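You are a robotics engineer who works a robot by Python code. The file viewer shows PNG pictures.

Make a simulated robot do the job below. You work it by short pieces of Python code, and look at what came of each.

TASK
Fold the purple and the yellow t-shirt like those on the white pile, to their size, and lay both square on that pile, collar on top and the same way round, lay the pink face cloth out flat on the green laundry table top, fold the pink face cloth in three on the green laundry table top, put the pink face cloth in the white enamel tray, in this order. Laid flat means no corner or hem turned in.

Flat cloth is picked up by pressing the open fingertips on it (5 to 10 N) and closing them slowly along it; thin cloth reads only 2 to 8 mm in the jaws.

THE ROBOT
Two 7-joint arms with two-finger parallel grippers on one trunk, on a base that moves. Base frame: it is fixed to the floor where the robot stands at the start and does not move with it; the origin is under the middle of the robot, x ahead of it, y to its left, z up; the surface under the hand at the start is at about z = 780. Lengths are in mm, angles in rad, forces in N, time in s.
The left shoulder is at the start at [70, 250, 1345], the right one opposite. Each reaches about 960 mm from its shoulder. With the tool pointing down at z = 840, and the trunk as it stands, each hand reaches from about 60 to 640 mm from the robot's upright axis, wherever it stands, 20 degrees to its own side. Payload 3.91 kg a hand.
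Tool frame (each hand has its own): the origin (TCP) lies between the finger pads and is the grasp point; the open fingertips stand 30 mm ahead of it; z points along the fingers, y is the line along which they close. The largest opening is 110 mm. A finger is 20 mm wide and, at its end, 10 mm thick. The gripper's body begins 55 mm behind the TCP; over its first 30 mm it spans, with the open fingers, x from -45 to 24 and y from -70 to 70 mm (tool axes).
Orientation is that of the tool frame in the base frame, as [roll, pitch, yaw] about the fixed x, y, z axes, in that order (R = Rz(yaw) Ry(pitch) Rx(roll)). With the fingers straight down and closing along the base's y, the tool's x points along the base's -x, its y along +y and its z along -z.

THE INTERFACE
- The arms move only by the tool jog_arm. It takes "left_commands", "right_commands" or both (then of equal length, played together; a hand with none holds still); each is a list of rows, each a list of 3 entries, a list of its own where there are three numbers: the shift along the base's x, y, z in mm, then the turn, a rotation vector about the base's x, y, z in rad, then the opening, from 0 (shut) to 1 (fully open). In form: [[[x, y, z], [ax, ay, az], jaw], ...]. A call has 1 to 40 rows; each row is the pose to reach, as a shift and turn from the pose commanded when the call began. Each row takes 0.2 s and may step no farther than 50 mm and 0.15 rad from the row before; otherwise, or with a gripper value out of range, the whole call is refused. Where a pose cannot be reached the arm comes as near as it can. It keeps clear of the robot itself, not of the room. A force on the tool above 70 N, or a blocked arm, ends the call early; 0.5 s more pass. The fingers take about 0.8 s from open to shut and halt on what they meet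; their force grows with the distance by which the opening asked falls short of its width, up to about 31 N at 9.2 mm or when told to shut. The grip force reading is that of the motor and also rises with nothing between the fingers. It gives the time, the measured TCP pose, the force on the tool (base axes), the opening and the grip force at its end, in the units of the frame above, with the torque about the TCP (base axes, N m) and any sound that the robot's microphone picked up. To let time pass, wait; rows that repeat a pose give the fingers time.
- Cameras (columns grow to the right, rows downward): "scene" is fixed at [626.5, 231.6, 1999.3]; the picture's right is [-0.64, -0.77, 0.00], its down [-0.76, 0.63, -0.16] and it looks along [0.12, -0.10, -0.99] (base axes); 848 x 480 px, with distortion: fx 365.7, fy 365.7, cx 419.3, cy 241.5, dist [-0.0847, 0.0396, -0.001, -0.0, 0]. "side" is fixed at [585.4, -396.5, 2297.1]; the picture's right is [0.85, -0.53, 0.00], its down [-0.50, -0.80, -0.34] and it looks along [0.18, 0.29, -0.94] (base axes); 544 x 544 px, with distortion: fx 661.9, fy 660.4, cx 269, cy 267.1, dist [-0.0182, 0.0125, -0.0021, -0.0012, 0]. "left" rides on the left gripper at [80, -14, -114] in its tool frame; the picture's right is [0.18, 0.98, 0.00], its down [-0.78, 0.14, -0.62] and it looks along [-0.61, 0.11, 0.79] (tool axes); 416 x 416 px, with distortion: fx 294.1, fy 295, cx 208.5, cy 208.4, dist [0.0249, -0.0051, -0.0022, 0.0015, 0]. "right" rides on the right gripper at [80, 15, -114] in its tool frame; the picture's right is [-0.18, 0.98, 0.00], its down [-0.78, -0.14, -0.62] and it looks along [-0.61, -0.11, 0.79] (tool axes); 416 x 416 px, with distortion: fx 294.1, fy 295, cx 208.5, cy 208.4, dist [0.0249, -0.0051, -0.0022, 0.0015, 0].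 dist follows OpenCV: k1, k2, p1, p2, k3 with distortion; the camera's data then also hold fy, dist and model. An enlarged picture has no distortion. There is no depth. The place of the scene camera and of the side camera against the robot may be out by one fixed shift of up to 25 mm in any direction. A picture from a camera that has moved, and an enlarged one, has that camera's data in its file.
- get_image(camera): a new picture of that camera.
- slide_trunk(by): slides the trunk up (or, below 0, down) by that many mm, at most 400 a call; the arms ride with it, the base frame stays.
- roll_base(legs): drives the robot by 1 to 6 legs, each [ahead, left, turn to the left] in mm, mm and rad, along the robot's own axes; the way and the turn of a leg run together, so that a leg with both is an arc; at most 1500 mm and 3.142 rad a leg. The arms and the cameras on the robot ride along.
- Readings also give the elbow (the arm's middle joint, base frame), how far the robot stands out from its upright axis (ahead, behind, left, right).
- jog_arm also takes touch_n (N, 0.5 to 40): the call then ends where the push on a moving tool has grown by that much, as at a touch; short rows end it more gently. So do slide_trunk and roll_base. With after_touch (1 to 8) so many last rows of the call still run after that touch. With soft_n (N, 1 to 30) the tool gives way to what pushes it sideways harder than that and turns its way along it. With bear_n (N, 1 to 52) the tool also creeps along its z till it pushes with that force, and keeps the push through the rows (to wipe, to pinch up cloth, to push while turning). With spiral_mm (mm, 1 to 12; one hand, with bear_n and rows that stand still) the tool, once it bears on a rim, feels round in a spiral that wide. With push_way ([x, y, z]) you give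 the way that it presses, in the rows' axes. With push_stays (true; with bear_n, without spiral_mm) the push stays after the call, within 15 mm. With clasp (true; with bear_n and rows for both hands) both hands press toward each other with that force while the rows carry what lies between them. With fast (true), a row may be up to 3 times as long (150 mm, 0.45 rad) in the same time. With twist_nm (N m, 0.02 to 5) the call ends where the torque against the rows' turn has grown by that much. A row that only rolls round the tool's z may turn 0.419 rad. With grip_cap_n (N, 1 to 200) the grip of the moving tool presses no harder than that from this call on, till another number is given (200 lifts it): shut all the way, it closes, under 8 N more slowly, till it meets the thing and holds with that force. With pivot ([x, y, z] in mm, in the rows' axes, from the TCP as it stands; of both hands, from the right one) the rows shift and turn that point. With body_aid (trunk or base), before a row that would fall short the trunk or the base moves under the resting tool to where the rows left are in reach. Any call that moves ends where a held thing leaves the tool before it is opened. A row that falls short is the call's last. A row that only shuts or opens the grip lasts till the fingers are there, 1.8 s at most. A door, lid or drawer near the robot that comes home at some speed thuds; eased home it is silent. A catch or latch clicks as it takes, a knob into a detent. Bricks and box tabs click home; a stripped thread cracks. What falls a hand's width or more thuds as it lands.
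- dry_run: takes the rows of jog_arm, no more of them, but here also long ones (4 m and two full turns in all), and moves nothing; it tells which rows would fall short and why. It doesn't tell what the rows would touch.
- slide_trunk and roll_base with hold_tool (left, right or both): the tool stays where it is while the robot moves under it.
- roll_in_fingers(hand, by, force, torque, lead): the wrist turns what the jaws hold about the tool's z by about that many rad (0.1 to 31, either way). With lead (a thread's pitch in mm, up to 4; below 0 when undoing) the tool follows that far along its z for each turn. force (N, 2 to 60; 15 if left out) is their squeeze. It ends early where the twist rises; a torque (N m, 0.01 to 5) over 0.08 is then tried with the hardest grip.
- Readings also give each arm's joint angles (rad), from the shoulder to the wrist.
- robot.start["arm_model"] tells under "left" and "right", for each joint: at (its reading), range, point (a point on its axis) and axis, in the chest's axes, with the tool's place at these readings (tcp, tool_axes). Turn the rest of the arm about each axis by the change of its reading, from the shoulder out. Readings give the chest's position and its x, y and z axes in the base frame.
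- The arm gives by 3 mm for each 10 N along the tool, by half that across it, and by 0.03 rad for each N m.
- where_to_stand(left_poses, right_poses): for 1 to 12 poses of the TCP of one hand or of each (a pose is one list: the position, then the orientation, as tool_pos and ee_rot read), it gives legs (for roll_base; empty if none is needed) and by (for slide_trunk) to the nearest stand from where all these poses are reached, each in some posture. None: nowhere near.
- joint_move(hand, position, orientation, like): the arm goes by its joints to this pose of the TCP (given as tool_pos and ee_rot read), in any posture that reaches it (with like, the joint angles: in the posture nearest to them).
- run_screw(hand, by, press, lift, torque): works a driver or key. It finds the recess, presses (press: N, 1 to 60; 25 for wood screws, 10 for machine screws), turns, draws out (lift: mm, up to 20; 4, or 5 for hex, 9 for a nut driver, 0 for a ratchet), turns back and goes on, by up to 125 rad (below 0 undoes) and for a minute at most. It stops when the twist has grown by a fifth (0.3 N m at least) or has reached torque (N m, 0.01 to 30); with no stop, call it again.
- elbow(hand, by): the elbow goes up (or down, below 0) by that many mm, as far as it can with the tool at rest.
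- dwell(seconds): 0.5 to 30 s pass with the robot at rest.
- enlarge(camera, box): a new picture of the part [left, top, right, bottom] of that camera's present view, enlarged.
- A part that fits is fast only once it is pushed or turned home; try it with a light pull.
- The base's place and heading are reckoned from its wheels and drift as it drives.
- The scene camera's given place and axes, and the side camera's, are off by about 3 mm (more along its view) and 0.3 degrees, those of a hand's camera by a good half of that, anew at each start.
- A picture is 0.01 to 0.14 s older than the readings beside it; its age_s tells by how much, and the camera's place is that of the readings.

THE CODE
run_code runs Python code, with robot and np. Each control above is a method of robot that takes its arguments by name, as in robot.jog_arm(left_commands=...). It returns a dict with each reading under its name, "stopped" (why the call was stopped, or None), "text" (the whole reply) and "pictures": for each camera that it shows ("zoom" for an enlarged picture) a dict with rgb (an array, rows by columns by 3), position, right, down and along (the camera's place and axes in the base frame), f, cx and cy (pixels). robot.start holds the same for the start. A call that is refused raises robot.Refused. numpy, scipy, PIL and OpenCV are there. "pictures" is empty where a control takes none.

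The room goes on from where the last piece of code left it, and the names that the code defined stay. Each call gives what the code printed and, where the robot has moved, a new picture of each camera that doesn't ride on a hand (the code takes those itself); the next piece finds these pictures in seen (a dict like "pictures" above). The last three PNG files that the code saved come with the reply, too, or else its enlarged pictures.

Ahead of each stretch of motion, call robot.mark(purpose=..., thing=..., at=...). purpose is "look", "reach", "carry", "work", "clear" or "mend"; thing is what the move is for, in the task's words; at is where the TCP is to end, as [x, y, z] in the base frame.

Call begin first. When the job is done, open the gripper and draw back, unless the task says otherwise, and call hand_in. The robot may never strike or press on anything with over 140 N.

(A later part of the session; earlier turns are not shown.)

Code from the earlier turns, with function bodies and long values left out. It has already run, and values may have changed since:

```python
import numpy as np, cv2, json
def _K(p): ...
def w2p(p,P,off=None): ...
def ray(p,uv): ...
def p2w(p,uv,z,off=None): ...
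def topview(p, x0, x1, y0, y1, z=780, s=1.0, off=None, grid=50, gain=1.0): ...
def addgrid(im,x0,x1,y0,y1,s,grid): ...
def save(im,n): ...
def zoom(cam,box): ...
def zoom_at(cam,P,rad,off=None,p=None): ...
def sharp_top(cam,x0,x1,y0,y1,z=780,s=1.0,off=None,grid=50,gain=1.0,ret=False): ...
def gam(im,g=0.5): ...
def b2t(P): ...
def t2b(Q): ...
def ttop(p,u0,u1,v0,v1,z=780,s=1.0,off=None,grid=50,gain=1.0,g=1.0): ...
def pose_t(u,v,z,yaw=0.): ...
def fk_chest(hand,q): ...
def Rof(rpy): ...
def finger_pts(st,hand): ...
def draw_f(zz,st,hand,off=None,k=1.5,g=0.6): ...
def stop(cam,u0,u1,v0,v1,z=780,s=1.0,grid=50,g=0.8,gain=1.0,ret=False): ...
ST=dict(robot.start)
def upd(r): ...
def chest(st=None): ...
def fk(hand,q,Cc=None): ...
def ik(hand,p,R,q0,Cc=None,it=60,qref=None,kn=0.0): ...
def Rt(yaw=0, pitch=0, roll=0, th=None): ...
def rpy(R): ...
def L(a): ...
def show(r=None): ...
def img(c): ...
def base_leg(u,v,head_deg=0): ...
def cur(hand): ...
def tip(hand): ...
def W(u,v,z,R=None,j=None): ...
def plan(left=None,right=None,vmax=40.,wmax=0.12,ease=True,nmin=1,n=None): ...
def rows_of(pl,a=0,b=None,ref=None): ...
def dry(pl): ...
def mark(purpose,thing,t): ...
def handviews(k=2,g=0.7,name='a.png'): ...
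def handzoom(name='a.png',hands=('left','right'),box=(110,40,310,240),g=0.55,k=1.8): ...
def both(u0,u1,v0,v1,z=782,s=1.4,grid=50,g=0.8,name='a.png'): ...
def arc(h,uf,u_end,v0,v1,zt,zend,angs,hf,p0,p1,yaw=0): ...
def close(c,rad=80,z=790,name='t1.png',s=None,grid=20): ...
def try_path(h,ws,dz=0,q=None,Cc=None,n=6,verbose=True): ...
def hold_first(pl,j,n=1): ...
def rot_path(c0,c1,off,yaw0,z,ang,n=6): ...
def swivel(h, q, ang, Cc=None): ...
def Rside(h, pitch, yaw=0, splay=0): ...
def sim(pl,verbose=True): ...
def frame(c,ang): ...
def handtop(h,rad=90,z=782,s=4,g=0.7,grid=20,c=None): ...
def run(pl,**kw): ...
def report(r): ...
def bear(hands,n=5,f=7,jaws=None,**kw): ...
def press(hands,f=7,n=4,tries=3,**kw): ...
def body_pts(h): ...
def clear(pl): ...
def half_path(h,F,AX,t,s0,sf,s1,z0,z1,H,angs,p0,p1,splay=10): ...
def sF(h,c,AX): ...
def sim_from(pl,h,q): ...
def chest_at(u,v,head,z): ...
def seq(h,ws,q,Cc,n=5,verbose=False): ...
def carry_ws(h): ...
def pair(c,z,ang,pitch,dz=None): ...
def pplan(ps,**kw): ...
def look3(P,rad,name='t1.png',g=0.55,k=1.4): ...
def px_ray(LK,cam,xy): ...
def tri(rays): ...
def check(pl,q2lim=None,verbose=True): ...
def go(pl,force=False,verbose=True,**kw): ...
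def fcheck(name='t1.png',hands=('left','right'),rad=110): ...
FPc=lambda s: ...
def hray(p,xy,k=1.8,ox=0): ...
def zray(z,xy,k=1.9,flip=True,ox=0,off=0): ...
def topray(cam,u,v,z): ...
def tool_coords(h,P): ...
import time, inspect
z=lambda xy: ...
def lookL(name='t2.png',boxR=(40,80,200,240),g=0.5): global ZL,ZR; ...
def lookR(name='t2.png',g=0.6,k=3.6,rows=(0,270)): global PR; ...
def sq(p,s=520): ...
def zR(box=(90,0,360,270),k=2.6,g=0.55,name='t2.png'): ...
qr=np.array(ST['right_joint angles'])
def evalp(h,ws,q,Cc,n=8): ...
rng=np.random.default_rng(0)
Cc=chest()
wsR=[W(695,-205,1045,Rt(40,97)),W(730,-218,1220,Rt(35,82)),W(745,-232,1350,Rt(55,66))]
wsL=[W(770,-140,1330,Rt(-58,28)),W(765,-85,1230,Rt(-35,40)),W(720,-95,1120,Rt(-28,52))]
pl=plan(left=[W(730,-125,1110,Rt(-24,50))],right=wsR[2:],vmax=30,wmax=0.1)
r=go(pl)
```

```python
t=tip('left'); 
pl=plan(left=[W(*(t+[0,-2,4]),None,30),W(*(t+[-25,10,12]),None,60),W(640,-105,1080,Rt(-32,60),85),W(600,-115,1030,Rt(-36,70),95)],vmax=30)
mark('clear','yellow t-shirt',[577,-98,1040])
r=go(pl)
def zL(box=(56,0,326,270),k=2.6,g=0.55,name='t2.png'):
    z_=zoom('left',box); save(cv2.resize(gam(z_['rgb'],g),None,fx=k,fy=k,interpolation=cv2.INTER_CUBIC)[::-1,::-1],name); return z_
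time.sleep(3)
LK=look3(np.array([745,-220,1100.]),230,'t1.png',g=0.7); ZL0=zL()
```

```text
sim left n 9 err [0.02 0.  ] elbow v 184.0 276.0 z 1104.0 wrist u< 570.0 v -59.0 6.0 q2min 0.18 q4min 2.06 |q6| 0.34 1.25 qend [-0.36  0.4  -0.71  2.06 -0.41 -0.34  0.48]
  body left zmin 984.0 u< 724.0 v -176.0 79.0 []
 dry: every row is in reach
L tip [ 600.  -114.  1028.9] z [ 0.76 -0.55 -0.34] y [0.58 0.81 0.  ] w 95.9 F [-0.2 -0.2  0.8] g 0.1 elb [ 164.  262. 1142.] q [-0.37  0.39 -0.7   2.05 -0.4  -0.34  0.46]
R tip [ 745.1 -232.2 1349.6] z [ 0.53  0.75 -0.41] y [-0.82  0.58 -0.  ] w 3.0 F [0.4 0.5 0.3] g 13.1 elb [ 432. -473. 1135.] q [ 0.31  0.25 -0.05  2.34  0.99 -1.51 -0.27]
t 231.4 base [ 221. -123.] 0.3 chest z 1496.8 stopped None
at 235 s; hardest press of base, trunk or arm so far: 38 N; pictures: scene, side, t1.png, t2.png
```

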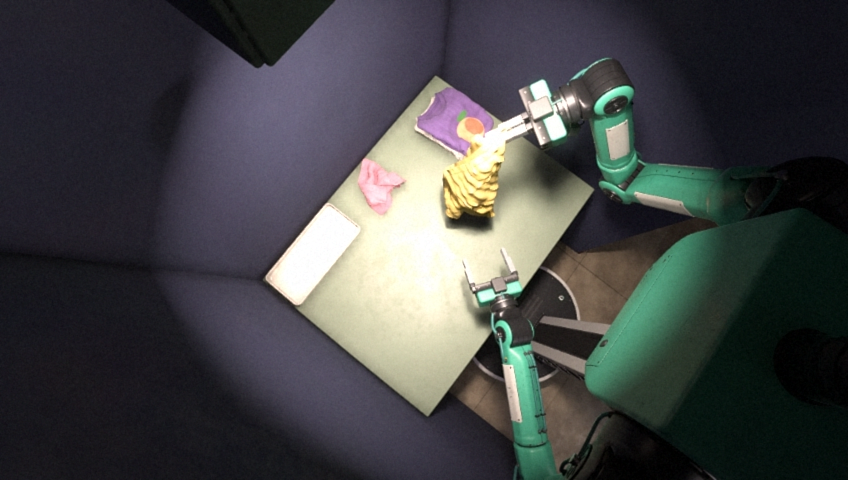

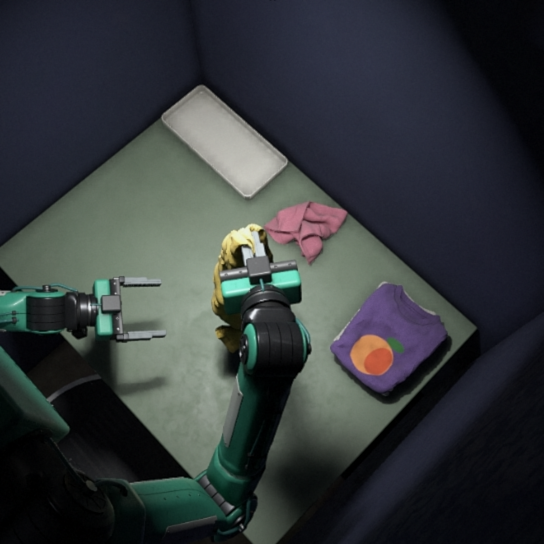

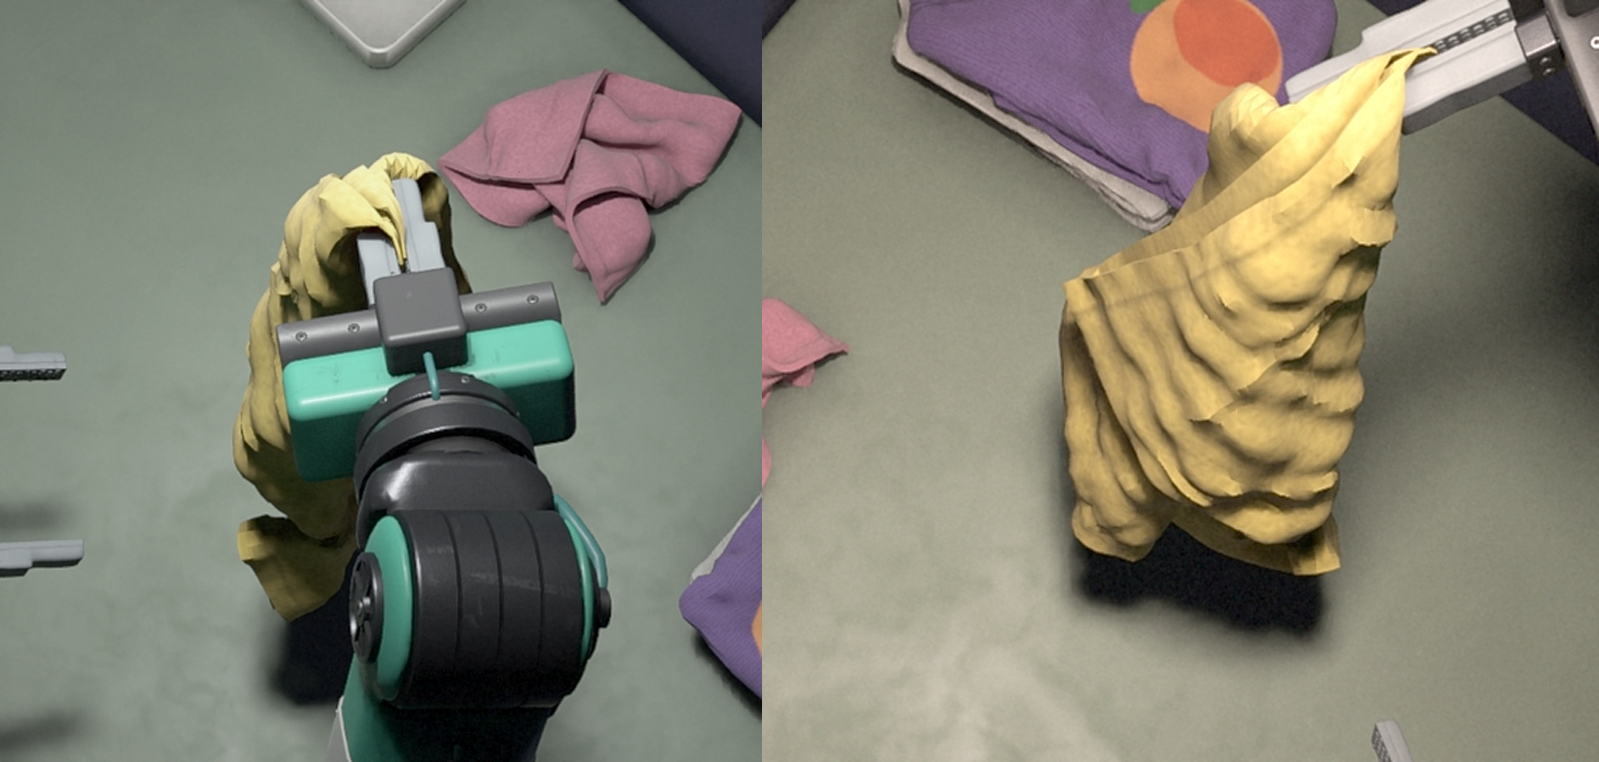

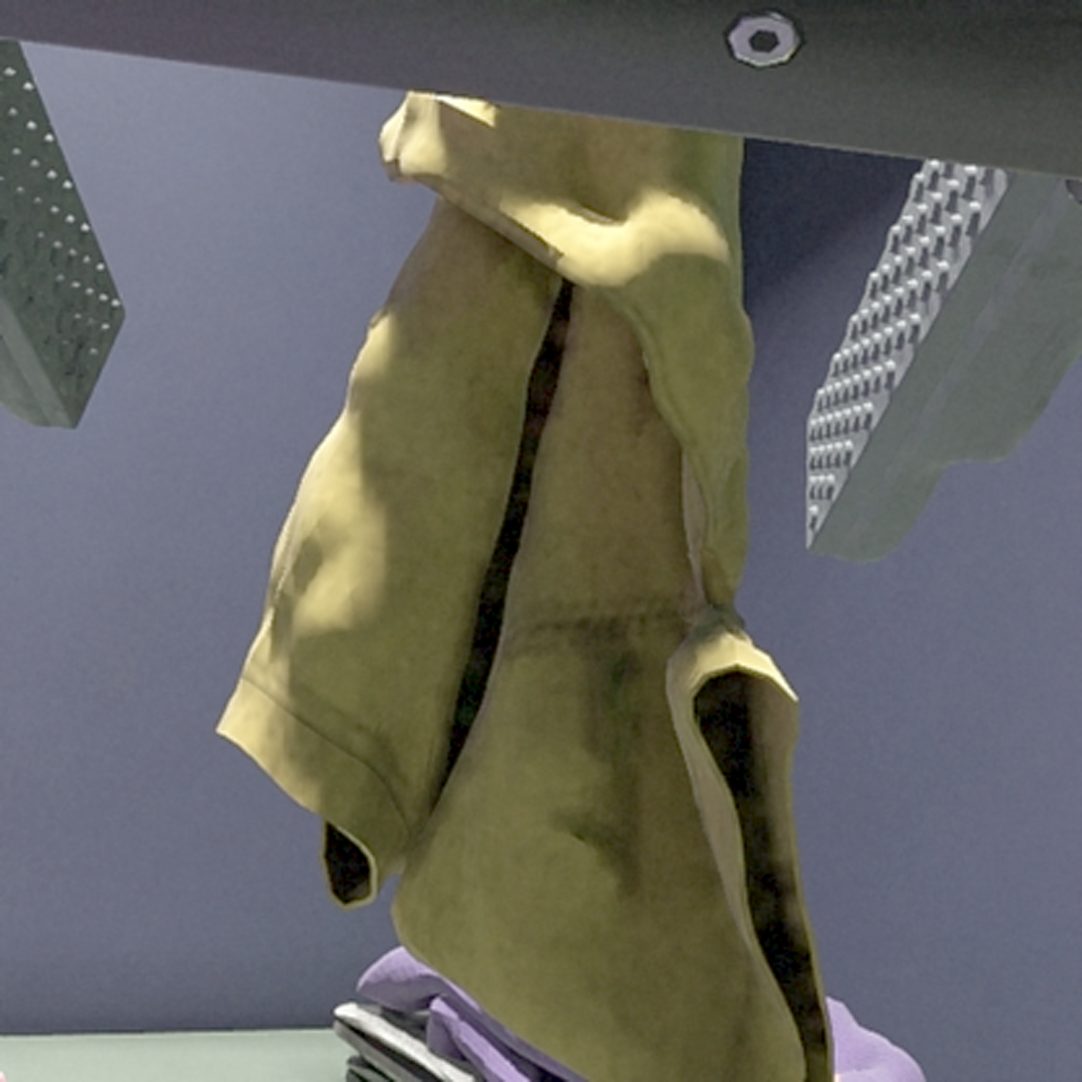

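```python
for xy in [(1068,283),(1075,320),(1200,503),(1340,568),(1120,560)]:
    o,d=px_ray(LK,'scene',xy); print(xy,[b2t(o+d*(zz-o[2])/d[2]).round().tolist() for zz in (1000,1100,1200)])
for xy in [(385,150),(412,95),(560,270),(220,735),(795,700)]:
    o,d=zray(ZL0,xy,2.6); print(xy,[b2t(o+d*s).round().tolist() for s in (280,320,360,400)])
print(tri([px_ray(LK,'scene',(1068,283)),zray(ZL0,(385,150),2.6)]))
LK2=look3(np.array([770,-210,1150.]),110,'t1.png',g=0.7)
handzoom('t2.png',box=(60,0,360,300),g=0.6)
```

```text
(1068, 283) [[833.0, -257.0, 1000.0], [816.0, -223.0, 1100.0], [799.0, -189.0, 1200.0]]
(1075, 320) [[818.0, -243.0, 1000.0], [802.0, -211.0, 1100.0], [787.0, -178.0, 1200.0]]
(1200, 503) [[707.0, -205.0, 1000.0], [703.0, -176.0, 1100.0], [698.0, -147.0, 1200.0]]
(1340, 568) [[630.0, -222.0, 1000.0], [633.0, -191.0, 1100.0], [636.0, -161.0, 1200.0]]
(1120, 560) [[721.0, -155.0, 1000.0], [715.0, -131.0, 1100.0], [710.0, -108.0, 1200.0]]
(385, 150) [[698.0, -137.0, 1105.0], [732.0, -152.0, 1120.0], [766.0, -167.0, 1135.0], [800.0, -182.0, 1149.0]]
(412, 95) [[692.0, -138.0, 1118.0], [725.0, -153.0, 1135.0], [758.0, -169.0, 1151.0], [791.0, -184.0, 1167.0]]
(560, 270) [[682.0, -180.0, 1086.0], [714.0, -201.0, 1098.0], [746.0, -223.0, 1109.0], [777.0, -244.0, 1121.0]]
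(220, 735) [[718.0, -135.0, 973.0], [755.0, -150.0, 968.0], [792.0, -165.0, 964.0], [828.0, -180.0, 959.0]]
(795, 700) [[651.0, -235.0, 1000.0], [678.0, -264.0, 1000.0], [706.0, -294.0, 999.0], [733.0, -323.0, 999.0]]
(array([ 810.3, -195.9, 1156.9]), np.float64(8.5))
at 235 s; hardest press of base, trunk or arm so far: 38 N; pictures: t1.png, t2.png
```

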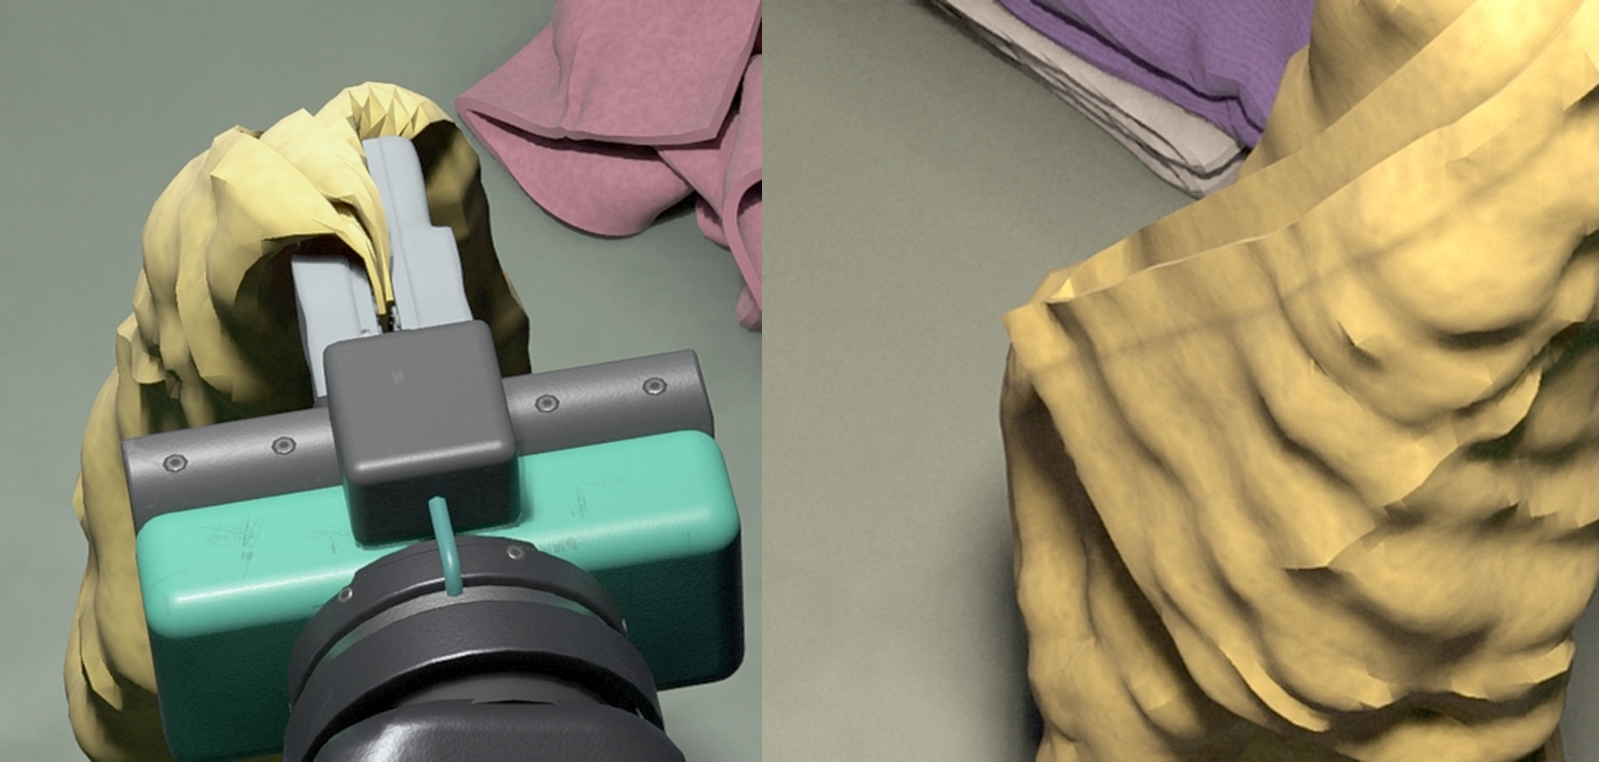

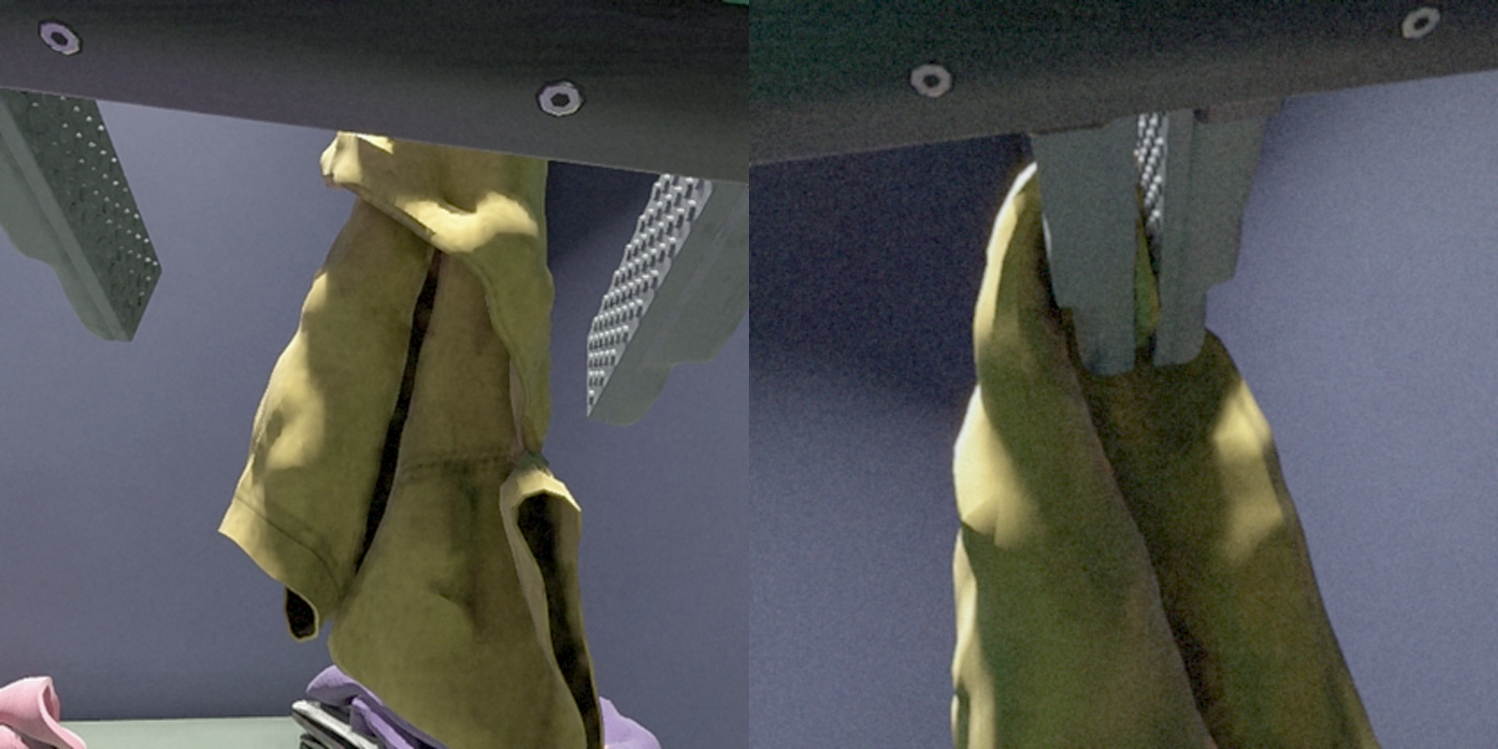

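```python
ql=np.array(ST['left_joint angles']); qr=np.array(ST['right_joint angles']); Cc=chest()
def summ(h,ws,q,Cc=None,n=8):
    E,Q,er=evalp(h,ws,q,Cc or chest(),n)
    print(h[0],'err',round(er,1),'elb v',E[:,3,1].min().round(),E[:,3,1].max().round(),'end elb',E[-1,3].round(),'wr',E[-1,5].round(),'|q6|',np.abs(Q[:,5]).min().round(2),np.abs(Q[:,5]).max().round(2),'q2',Q[:,1].min().round(2),'q4max',Q[:,3].max().round(2),Q[-1].round(2)); return Q[-1]
for (u,v,z_,yaw,pit) in [(700,-250,1310,110,60),(660,-230,1300,115,60),(680,-230,1300,105,66),(660,-220,1280,120,55),(620,-220,1290,115,60)]:
    print(u,v,z_,yaw,pit); summ('right',[W(u,v,z_,Rt(yaw,pit))],qr)
for (u,v,z_,yaw,pit) in [(680,-170,1110,-80,70),(680,-170,1110,-70,70),(640,-170,1110,-75,60),(680,-170,1110,-80,50)]:
    print(u,v,z_,yaw,pit); summ('left',[W(u-10,v+70,z_-20,Rt(yaw,pit)),W(u,v,z_)[:1]+(Rt(yaw,pit),None)],ql)
```

```text
700 -250 1310 110 60
r err 0.0 elb v -520.0 -485.0 end elb [ 494. -520. 1185.] wr [ 765. -429. 1420.] |q6| 1.52 1.91 q2 0.28 q4max 2.29 [ 0.52  0.38 -0.16  1.89  1.73 -1.91 -0.9 ]
660 -230 1300 115 60
r err 0.0 elb v -515.0 -485.0 end elb [ 479. -514. 1173.] wr [ 741. -403. 1410.] |q6| 1.53 1.91 q2 0.28 q4max 2.29 [ 0.47  0.37 -0.2   1.97  1.74 -1.91 -0.9 ]
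680 -230 1300 105 66
r err 0.0 elb v -508.0 -482.0 end elb [ 455. -508. 1158.] wr [ 732. -424. 1390.] |q6| 1.51 1.8 q2 0.27 q4max 2.3 [ 0.4   0.35 -0.12  1.98  1.71 -1.8  -0.87]
660 -220 1280 120 55
r err 0.0 elb v -515.0 -486.0 end elb [ 491. -513. 1179.] wr [ 750. -376. 1406.] |q6| 1.53 1.95 q2 0.29 q4max 2.29 [ 0.51  0.37 -0.29  1.94  1.69 -1.95 -0.96]
620 -220 1290 115 60
r err 0.0 elb v -517.0 -485.0 end elb [ 449. -517. 1158.] wr [ 701. -393. 1400.] |q6| 1.52 1.88 q2 0.28 q4max 2.31 [ 0.38  0.37 -0.2   2.09  1.73 -1.88 -0.87]
680 -170 1110 -80 70
l err 0.0 elb v 303.0 413.0 end elb [ 562.  363. 1334.] wr [ 644.   34. 1185.] |q6| 0.04 0.34 q2 0.5 q4max 2.06 [ 1.06  0.68 -1.83  1.89  0.43  0.04  0.53]
680 -170 1110 -70 70
l err 0.0 elb v 296.0 416.0 end elb [ 500.  369. 1265.] wr [ 609.   24. 1185.] |q6| 0.03 0.35 q2 0.48 q4max 2.07 [ 0.75  0.7  -1.5   1.97  0.38 -0.19  0.45]
640 -170 1110 -75 60
l err 0.0 elb v 301.0 422.0 end elb [ 513.  371. 1280.] wr [ 591.   14. 1220.] |q6| 0.23 0.41 q2 0.49 q4max 2.12 [ 0.81  0.71 -1.55  2.07  0.64 -0.41  0.22]
680 -170 1110 -80 50
l err 0.0 elb v 306.0 405.0 end elb [ 566.  350. 1322.] wr [ 651.   -4. 1251.] |q6| 0.42 0.54 q2 0.51 q4max 2.11 [ 1.02  0.64 -1.62  1.97  1.03 -0.54 -0.03]
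at 235 s; hardest press of base, trunk or arm so far: 38 N; pictures: none, as the robot has not moved
```

```python
for sw in (0,-10,-20,-30):
    q=swivel('left',ql,sw) if sw else ql; print('swivel',sw,b2t(fk('left',q)[2][3]).round(),q.round(2))
    for ws in ([W(590,-130,1085,Rt(-45,55)),W(620,-160,1110,Rt(-82,70))],[W(590,-160,1085,Rt(-40,50)),W(600,-180,1110,Rt(-82,60))],[W(600,-150,1060,Rt(-60,75)),W(620,-160,1110,Rt(-82,80))]):
        summ('left',ws,q)
for (u,v,z_,yaw,pit) in [(620,-290,1290,108,68),(600,-280,1280,112,70),(640,-270,1270,112,72),(640,-270,1250,115,75)]:
    print(u,v,z_,yaw,pit); summ('right',[W(u,v,z_,Rt(yaw,pit))],qr)
for sw in (-10,-20):
    q=swivel('right',qr,sw); print('swivel',sw,b2t(fk('right',q)[2][3]).round(),q.round(2)); summ('right',[W(620,-290,1280,Rt(112,72))],q)
```

```text
swivel 0 [ 163.  262. 1142.] [-0.37  0.39 -0.7   2.05 -0.4  -0.34  0.46]
l err 0.0 elb v 275.0 391.0 end elb [ 524.  387. 1311.] wr [ 591.   45. 1185.] |q6| 0.04 0.89 q2 0.42 q4max 2.28 [ 0.92  0.75 -1.75  2.02  1.14 -0.04 -0.3 ]
l err 0.0 elb v 240.0 353.0 end elb [ 437.  353. 1206.] wr [ 573.    9. 1220.] |q6| 0.44 1.09 q2 0.33 q4max 2.25 [ 0.46  0.65 -1.18  2.11  0.97 -0.64 -0.35]
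l err 0.0 elb v 279.0 389.0 end elb [ 492.  388. 1278.] wr [ 590.   55. 1148.] |q6| 0.02 0.33 q2 0.43 q4max 2.05 [ 0.77  0.76 -1.63  1.94  0.14  0.18  0.6 ]
swivel -10 [ 128.  221. 1141.] [-0.46  0.27 -0.57  2.05 -0.03 -0.3  -0.02]
l err 0.0 elb v 226.0 367.0 end elb [ 409.  367. 1204.] wr [ 591.   45. 1185.] |q6| 0.38 0.9 q2 0.29 q4max 2.28 [ 0.38  0.69 -1.08  2.02  1.4  -0.48 -0.82]
l err 0.0 elb v 159.0 295.0 end elb [ 352.  295. 1141.] wr [ 573.    9. 1220.] |q6| 0.4 1.07 q2 0.12 q4max 2.25 [ 0.15  0.48 -0.8   2.11  1.   -0.92 -0.61]
l err 0.0 elb v 241.0 389.0 end elb [ 514.  385. 1297.] wr [ 590.   55. 1148.] |q6| 0.02 0.3 q2 0.33 q4max 2.05 [ 0.87  0.75 -1.76  1.94  0.59  0.21  0.2 ]
swivel -20 [  99.  172. 1146.] [-0.53  0.15 -0.45  2.05  0.36 -0.33 -0.51]
l err 0.0 elb v 139.0 266.0 end elb [ 301.  266. 1123.] wr [ 591.   45. 1185.] |q6| 0.41 0.96 q2 0.06 q4max 2.28 [-0.    0.39 -0.57  2.02  1.27 -0.94 -0.99]
l err 0.0 elb v 49.0 182.0 end elb [ 268.  182. 1101.] wr [ 573.    9. 1220.] |q6| 0.43 1.26 q2 -0.16 q4max 2.25 [-0.09  0.17 -0.47  2.11  0.92 -1.26 -0.88]
l err 0.0 elb v 194.0 389.0 end elb [ 554.  373. 1335.] wr [ 590.   55. 1148.] |q6| 0.06 0.34 q2 0.2 q4max 2.05 [ 1.06  0.71 -2.    1.94  1.08  0.33 -0.21]
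swivel -30 [  79.  120. 1154.] [-0.59  0.01 -0.35  2.05  0.64 -0.41 -0.9 ]
l err 0.0 elb v 51.0 165.0 end elb [ 251.  165. 1100.] wr [ 591.   45. 1185.] |q6| 0.49 1.24 q2 -0.16 q4max 2.28 [-0.13  0.12 -0.32  2.02  1.15 -1.24 -1.11]
l err 0.0 elb v -33.0 94.0 end elb [ 230.   84. 1103.] wr [ 573.    9. 1220.] |q6| 0.51 1.48 q2 -0.38 q4max 2.25 [-0.19 -0.09 -0.29  2.11  0.81 -1.48 -1.07]
l err 0.0 elb v 138.0 288.0 end elb [ 303.  288. 1132.] wr [ 590.   55. 1148.] |q6| 0.43 0.77 q2 0.06 q4max 2.05 [ 0.01  0.45 -0.63  1.94  1.58 -0.77 -1.25]
620 -290 1290 108 68
r err 0.0 elb v -545.0 -487.0 end elb [ 393. -545. 1150.] wr [ 683. -484. 1372.] |q6| 1.51 1.87 q2 0.29 q4max 2.31 [ 0.23  0.44  0.03  2.07  1.86 -1.87 -0.93]
600 -280 1280 112 70
r err 0.0 elb v -539.0 -487.0 end elb [ 381. -539. 1144.] wr [ 678. -472. 1355.] |q6| 1.51 1.88 q2 0.29 q4max 2.31 [ 0.19  0.42  0.01  2.08  1.89 -1.88 -0.97]
640 -270 1270 112 72
r err 0.0 elb v -526.0 -485.0 end elb [ 408. -526. 1145.] wr [ 718. -464. 1338.] |q6| 1.5 1.87 q2 0.28 q4max 2.3 [ 0.27  0.39 -0.04  1.95  1.86 -1.87 -1.03]
640 -270 1250 115 75
r err 0.0 elb v -521.0 -485.0 end elb [ 403. -521. 1142.] wr [ 730. -463. 1307.] |q6| 1.49 1.9 q2 0.28 q4max 2.29 [ 0.25  0.38 -0.06  1.88  1.89 -1.9  -1.11]
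swivel -10 [ 432. -413. 1125.] [ 0.31  0.1   0.03  2.33  0.93 -1.64 -0.37]
r err 0.1 elb v -505.0 -426.0 end elb [ 397. -505. 1134.] wr [ 698. -484. 1348.] |q6| 1.66 1.99 q2 0.13 q4max 2.3 [ 0.23  0.33  0.08  2.01  1.87 -1.99 -0.97]
swivel -20 [ 436. -354. 1125.] [ 0.32 -0.06  0.11  2.33  0.87 -1.77 -0.47]
r err 0.1 elb v -505.0 -365.0 end elb [ 397. -505. 1134.] wr [ 698. -484. 1348.] |q6| 1.81 1.99 q2 -0.03 q4max 2.3 [ 0.23  0.33  0.08  2.01  1.87 -1.99 -0.97]
at 235 s; hardest press of base, trunk or arm so far: 38 N; pictures: none, as the robot has not moved
```

```python
Rn=Rside('right',48,0,48); print(b2t(Rn.T).round(2))
pl=plan(right=[W(720,-255,1290,Rn)],vmax=20,wmax=0.09)
mark('work','yellow t-shirt',[705,-277,1303])
r=go(pl)
time.sleep(3)
LK=look3(np.array([730,-220,1100.]),200,'t1.png',g=0.7); ZL0=zL()
```

```text
[[ 0.55 -0.67 -0.5 ]
 [-0.67  0.   -0.74]
 [ 0.5   0.74 -0.45]]
 sim right n 14 err [0.01 0.  ] elbow v -569.0 -475.0 z 1135.0 wrist u< 624.0 v -419.0 -397.0 q2min 0.26 q4min 2.34 |q6| 1.24 1.5 qend [ 0.15  0.51 -0.12  2.35  1.09 -1.24 -1.28]
  body right zmin 1264.0 u< 767.0 v -492.0 -241.0 ['elbow-wall']
 dry: every row is in reach
NOT RUN
at 235 s; hardest press of base, trunk or arm so far: 38 N; pictures: scene, side, t1.png, t2.png
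```

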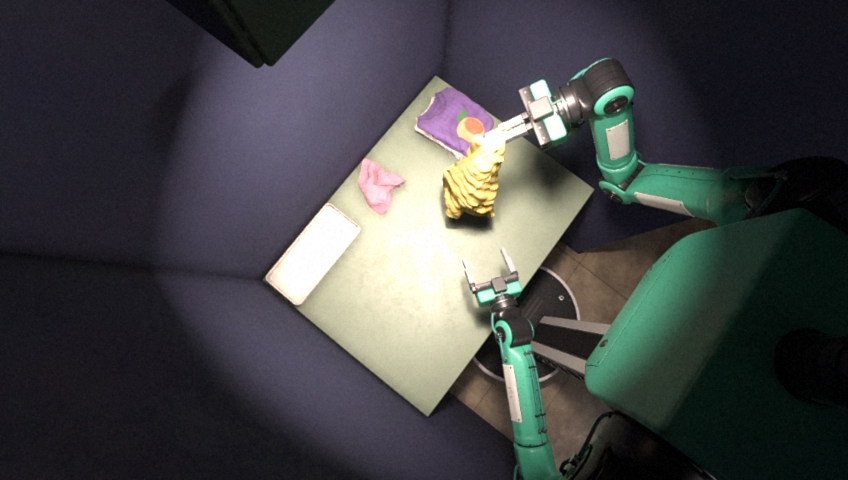

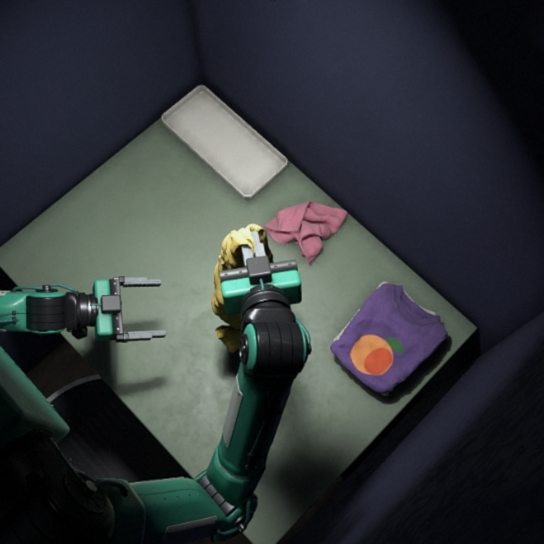

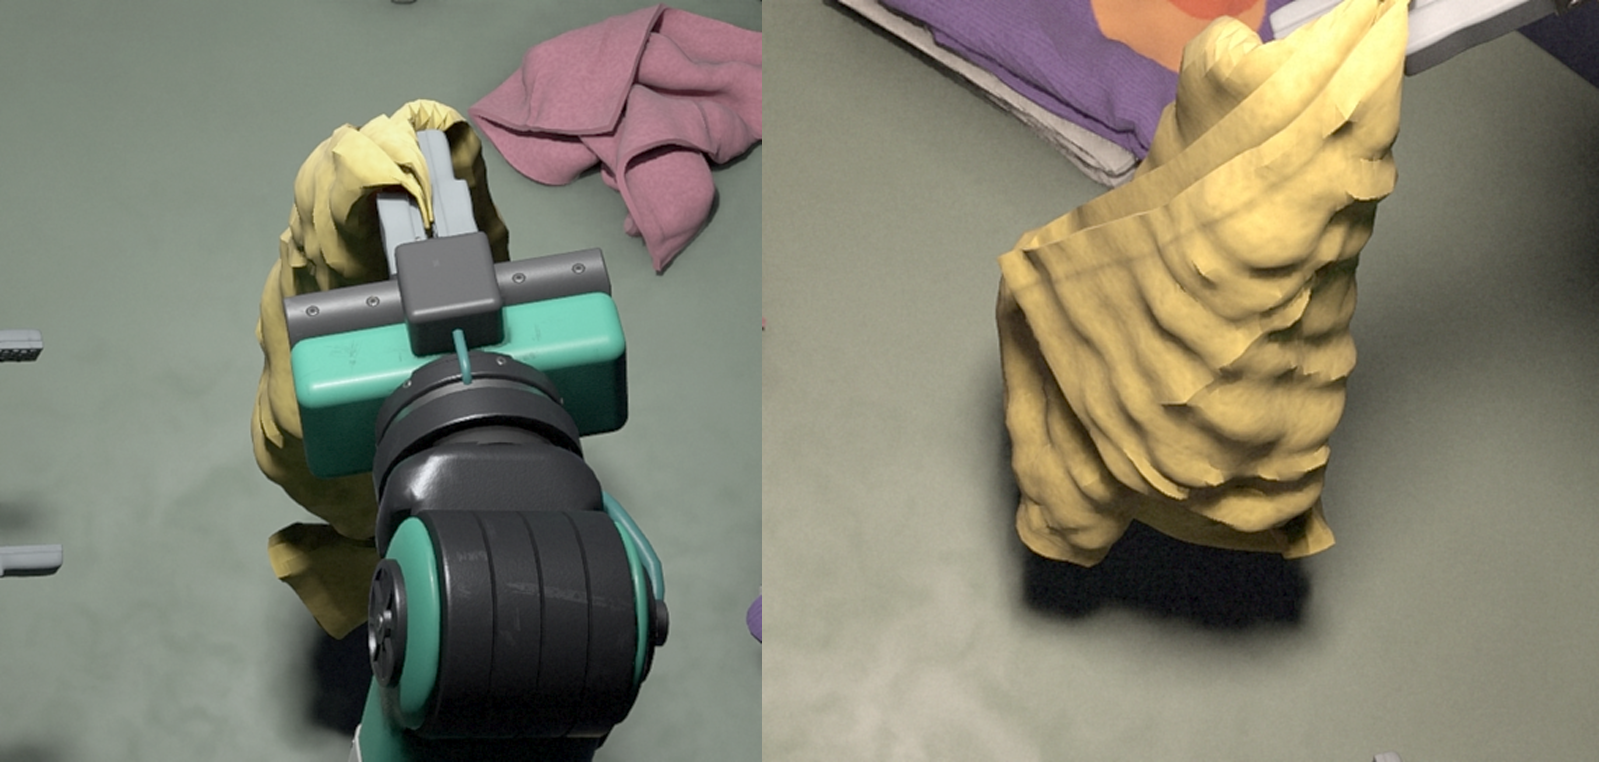

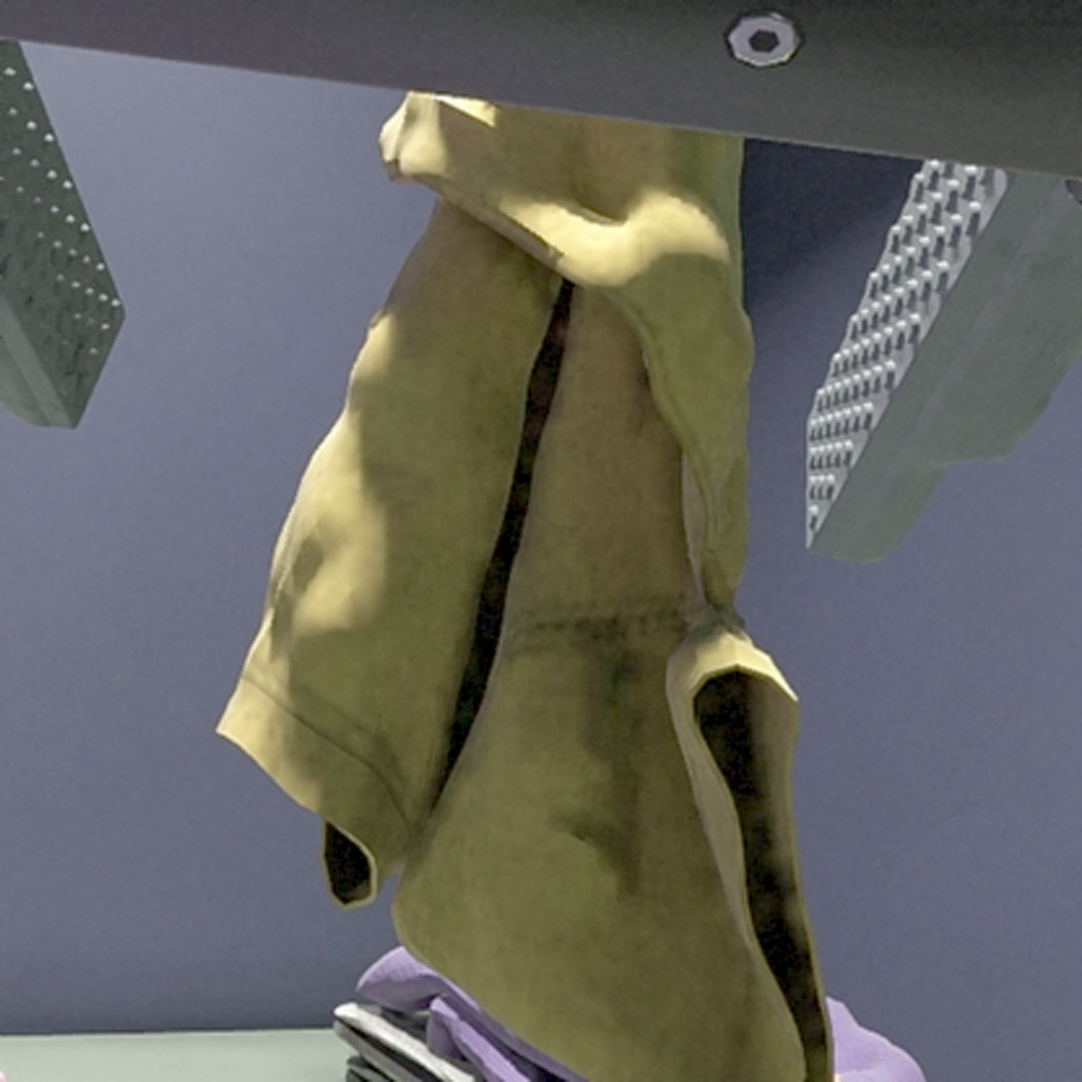

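```python
for (u,v,z_,p_,s_) in [(750,-215,1290,48,48),(750,-215,1290,45,58),(760,-215,1270,40,62),(760,-200,1290,55,50),(740,-200,1300,35,60)]:
    print(u,v,z_,p_,s_,b2t(Rside('right',p_,0,s_)[:,2]).round(2)); summ('right',[W(u,v,z_,Rside('right',p_,0,s_))],qr)
q=swivel('right',qr,-10); summ('right',[W(740,-240,1290,Rside('right',45,0,55))],q)
```

```text
750 -215 1290 48 48 [ 0.5   0.74 -0.45]
r err 0.0 elb v -545.0 -482.0 end elb [ 407. -545. 1154.] wr [ 641. -379. 1389.] |q6| 1.23 1.47 q2 0.28 q4max 2.33 [ 0.27  0.45 -0.26  2.25  0.99 -1.23 -1.23]
750 -215 1290 45 58 [ 0.37  0.85 -0.37]
r err 0.0 elb v -531.0 -481.0 end elb [ 404. -531. 1147.] wr [ 668. -402. 1372.] |q6| 1.25 1.46 q2 0.27 q4max 2.32 [ 0.26  0.41 -0.18  2.16  1.23 -1.25 -1.38]
760 -215 1270 40 62 [ 0.3   0.88 -0.36]
r err 0.0 elb v -520.0 -480.0 end elb [ 407. -520. 1143.] wr [ 694. -409. 1349.] |q6| 1.28 1.45 q2 0.27 q4max 2.31 [ 0.26  0.38 -0.16  2.06  1.33 -1.28 -1.43]
760 -200 1290 55 50 [ 0.53  0.77 -0.37]
r err 0.0 elb v -538.0 -481.0 end elb [ 401. -538. 1149.] wr [ 644. -369. 1371.] |q6| 1.11 1.45 q2 0.27 q4max 2.33 [ 0.25  0.44 -0.29  2.23  0.97 -1.11 -1.35]
740 -200 1300 35 60 [ 0.29  0.87 -0.41]
r err 0.0 elb v -517.0 -479.0 end elb [ 426. -517. 1149.] wr [ 677. -391. 1390.] |q6| 1.36 1.47 q2 0.27 q4max 2.31 [ 0.32  0.38 -0.19  2.15  1.27 -1.36 -1.21]
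r err 0.0 elb v -497.0 -425.0 end elb [ 389. -497. 1129.] wr [ 651. -420. 1379.] |q6| 1.41 1.6 q2 0.13 q4max 2.32 [ 0.21  0.31 -0.04  2.21  1.18 -1.41 -1.42]
at 235 s; hardest press of base, trunk or arm so far: 38 N; pictures: none, as the robot has not moved
```

```python
Rn=Rside('right',42,0,60)
pl=plan(right=[W(755,-212,1285,Rn)],vmax=20,wmax=0.09)
mark('work','yellow t-shirt',[745,-238,1296])
r=go(pl)
time.sleep(3)
LK=look3(np.array([750,-190,1100.]),200,'t1.png',g=0.7); ZL0=zL()
```

```text
sim right n 13 err [0. 0.] elbow v -524.0 -474.0 z 1134.0 wrist u< 676.0 v -403.0 -397.0 q2min 0.26 q4min 2.13 |q6| 1.28 1.49 qend [ 0.26  0.39 -0.17  2.13  1.27 -1.28 -1.38]
  body right zmin 1250.0 u< 792.0 v -475.0 -240.0 []
 dry: every row is in reach
L tip [ 600.  -114.5 1029.1] z [ 0.76 -0.55 -0.34] y [0.58 0.81 0.  ] w 95.9 F [-0.3 -0.1  0.7] g 0.0 elb [ 164.  262. 1142.] q [-0.37  0.39 -0.7   2.05 -0.4  -0.34  0.46]
R tip [ 755.5 -214.3 1285.2] z [ 0.33  0.87 -0.37] y [-0.74 -0.   -0.67] w 3.0 F [ 0.2 -0.   0.4] g 13.2 elb [ 410. -527. 1146.] q [ 0.27  0.4  -0.17  2.13  1.28 -1.28 -1.38]
t 238.8 base [ 221. -123.] 0.3 chest z 1497.1 stopped None
at 240 s; hardest press of base, trunk or arm so far: 38 N; pictures: scene, side, t1.png, t2.png
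```

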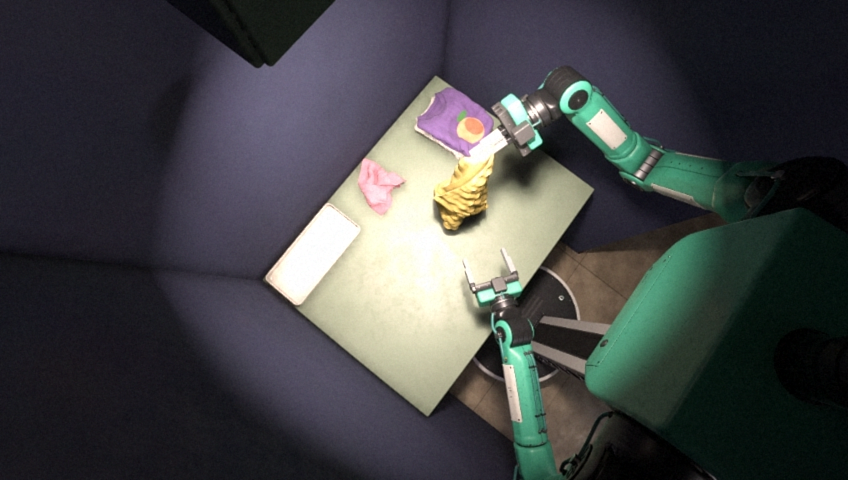

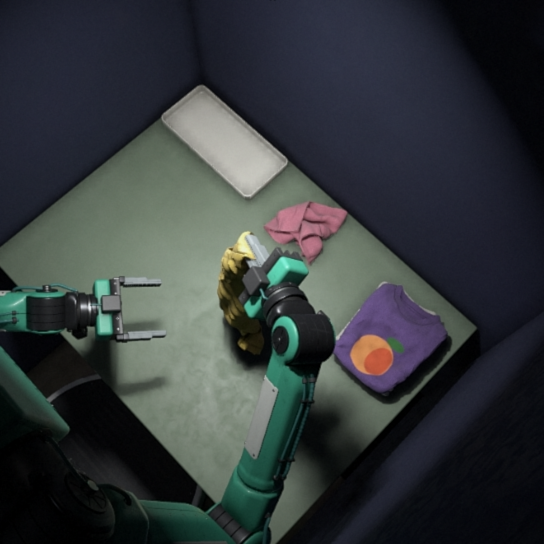

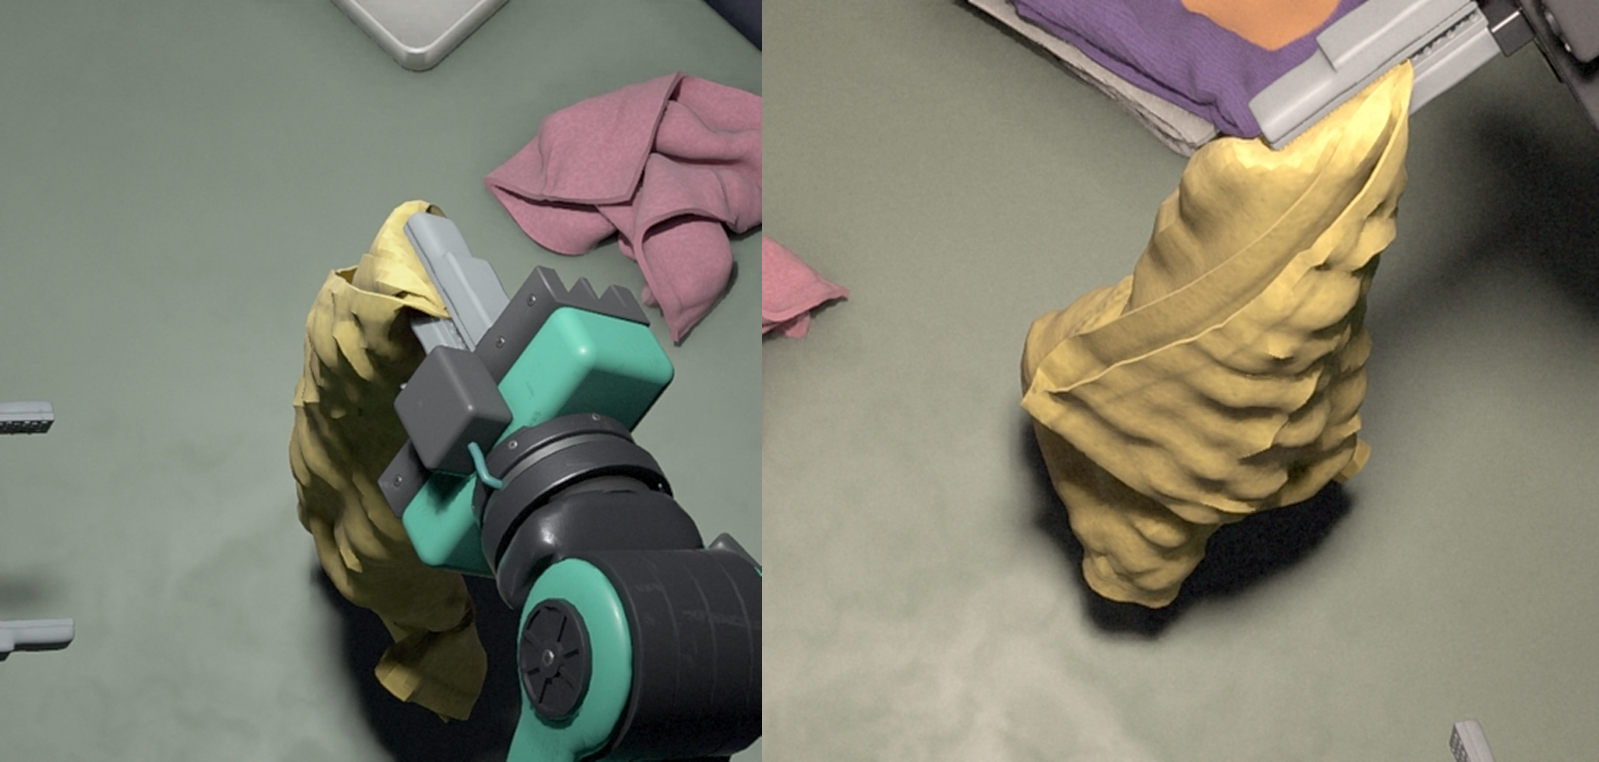

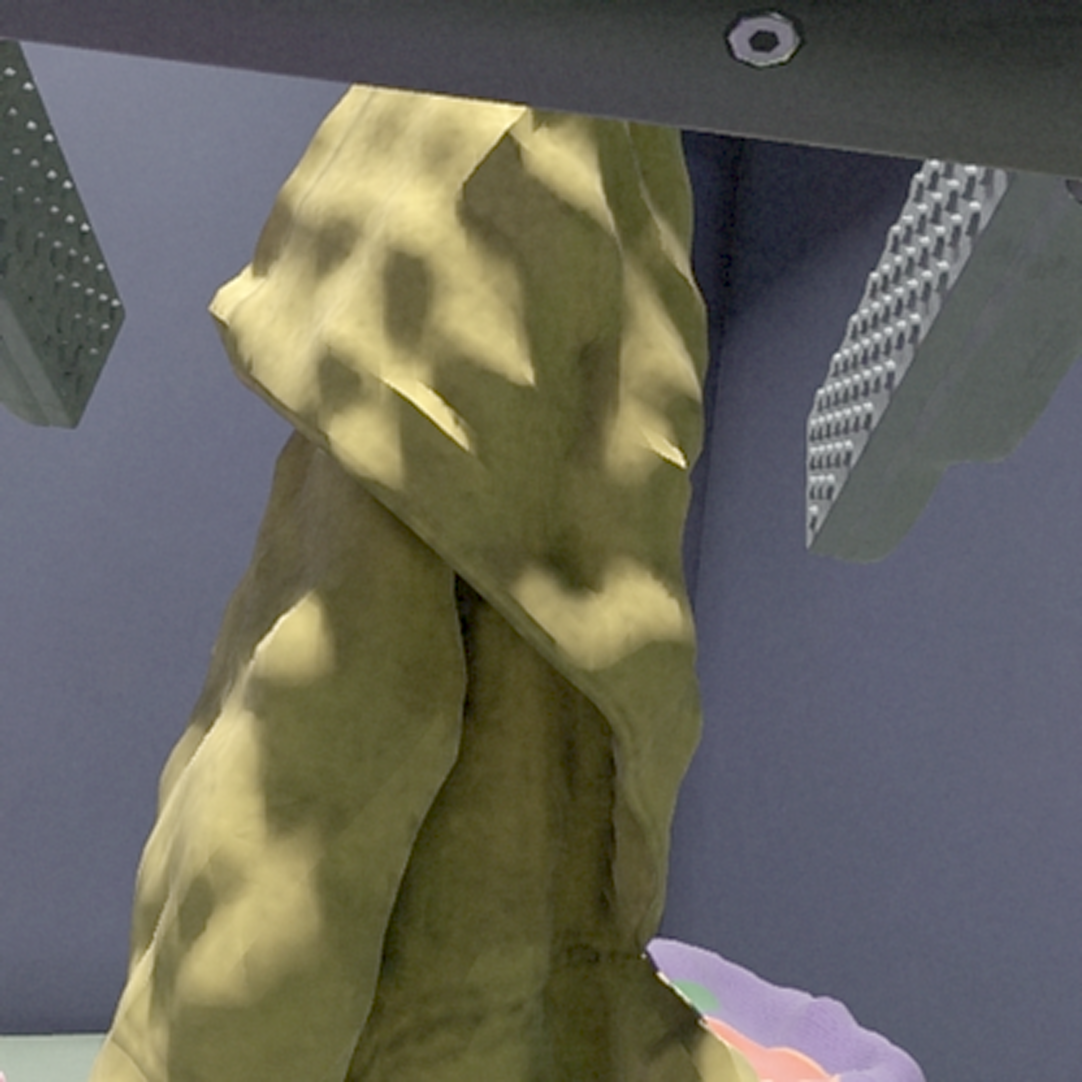

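```python
print('corner L+scene',tri([zray(ZL0,(210,308),2.6),px_ray(LK,'scene',(1025,402))]))
print('corner side+scene',tri([px_ray(LK,'side',(333,272)),px_ray(LK,'scene',(1025,402))]))
print('corner L+side',tri([zray(ZL0,(210,308),2.6),px_ray(LK,'side',(333,272))]))
print('spike',tri([zray(ZL0,(533,385),2.6),px_ray(LK,'scene',(1280,355))]))
print('spike2',tri([zray(ZL0,(470,450),2.6),px_ray(LK,'scene',(1205,440))]))
print('seam bulge',tri([zray(ZL0,(590,668),2.6),px_ray(LK,'scene',(1215,505))]))
LK2=look3(np.array([780,-150,1100.]),80,'t1.png',g=0.8)
ZL1=zL((200,120,330,250),k=2.2)
```

```text
corner L+scene (array([ 797.2, -141.2, 1081.2]), np.float64(5.5))
corner side+scene (array([ 779.5, -139. , 1101.6]), np.float64(13.1))
corner L+side (array([ 772.5, -128.4, 1074.1]), np.float64(0.4))
spike (array([ 730.8, -221.9, 1073.1]), np.float64(10.6))
spike2 (array([ 728.8, -190.5, 1046.8]), np.float64(1.0))
seam bulge (array([ 701. , -197.1,  995.9]), np.float64(17.2))
at 240 s; hardest press of base, trunk or arm so far: 38 N; pictures: t1.png, t2.png
```

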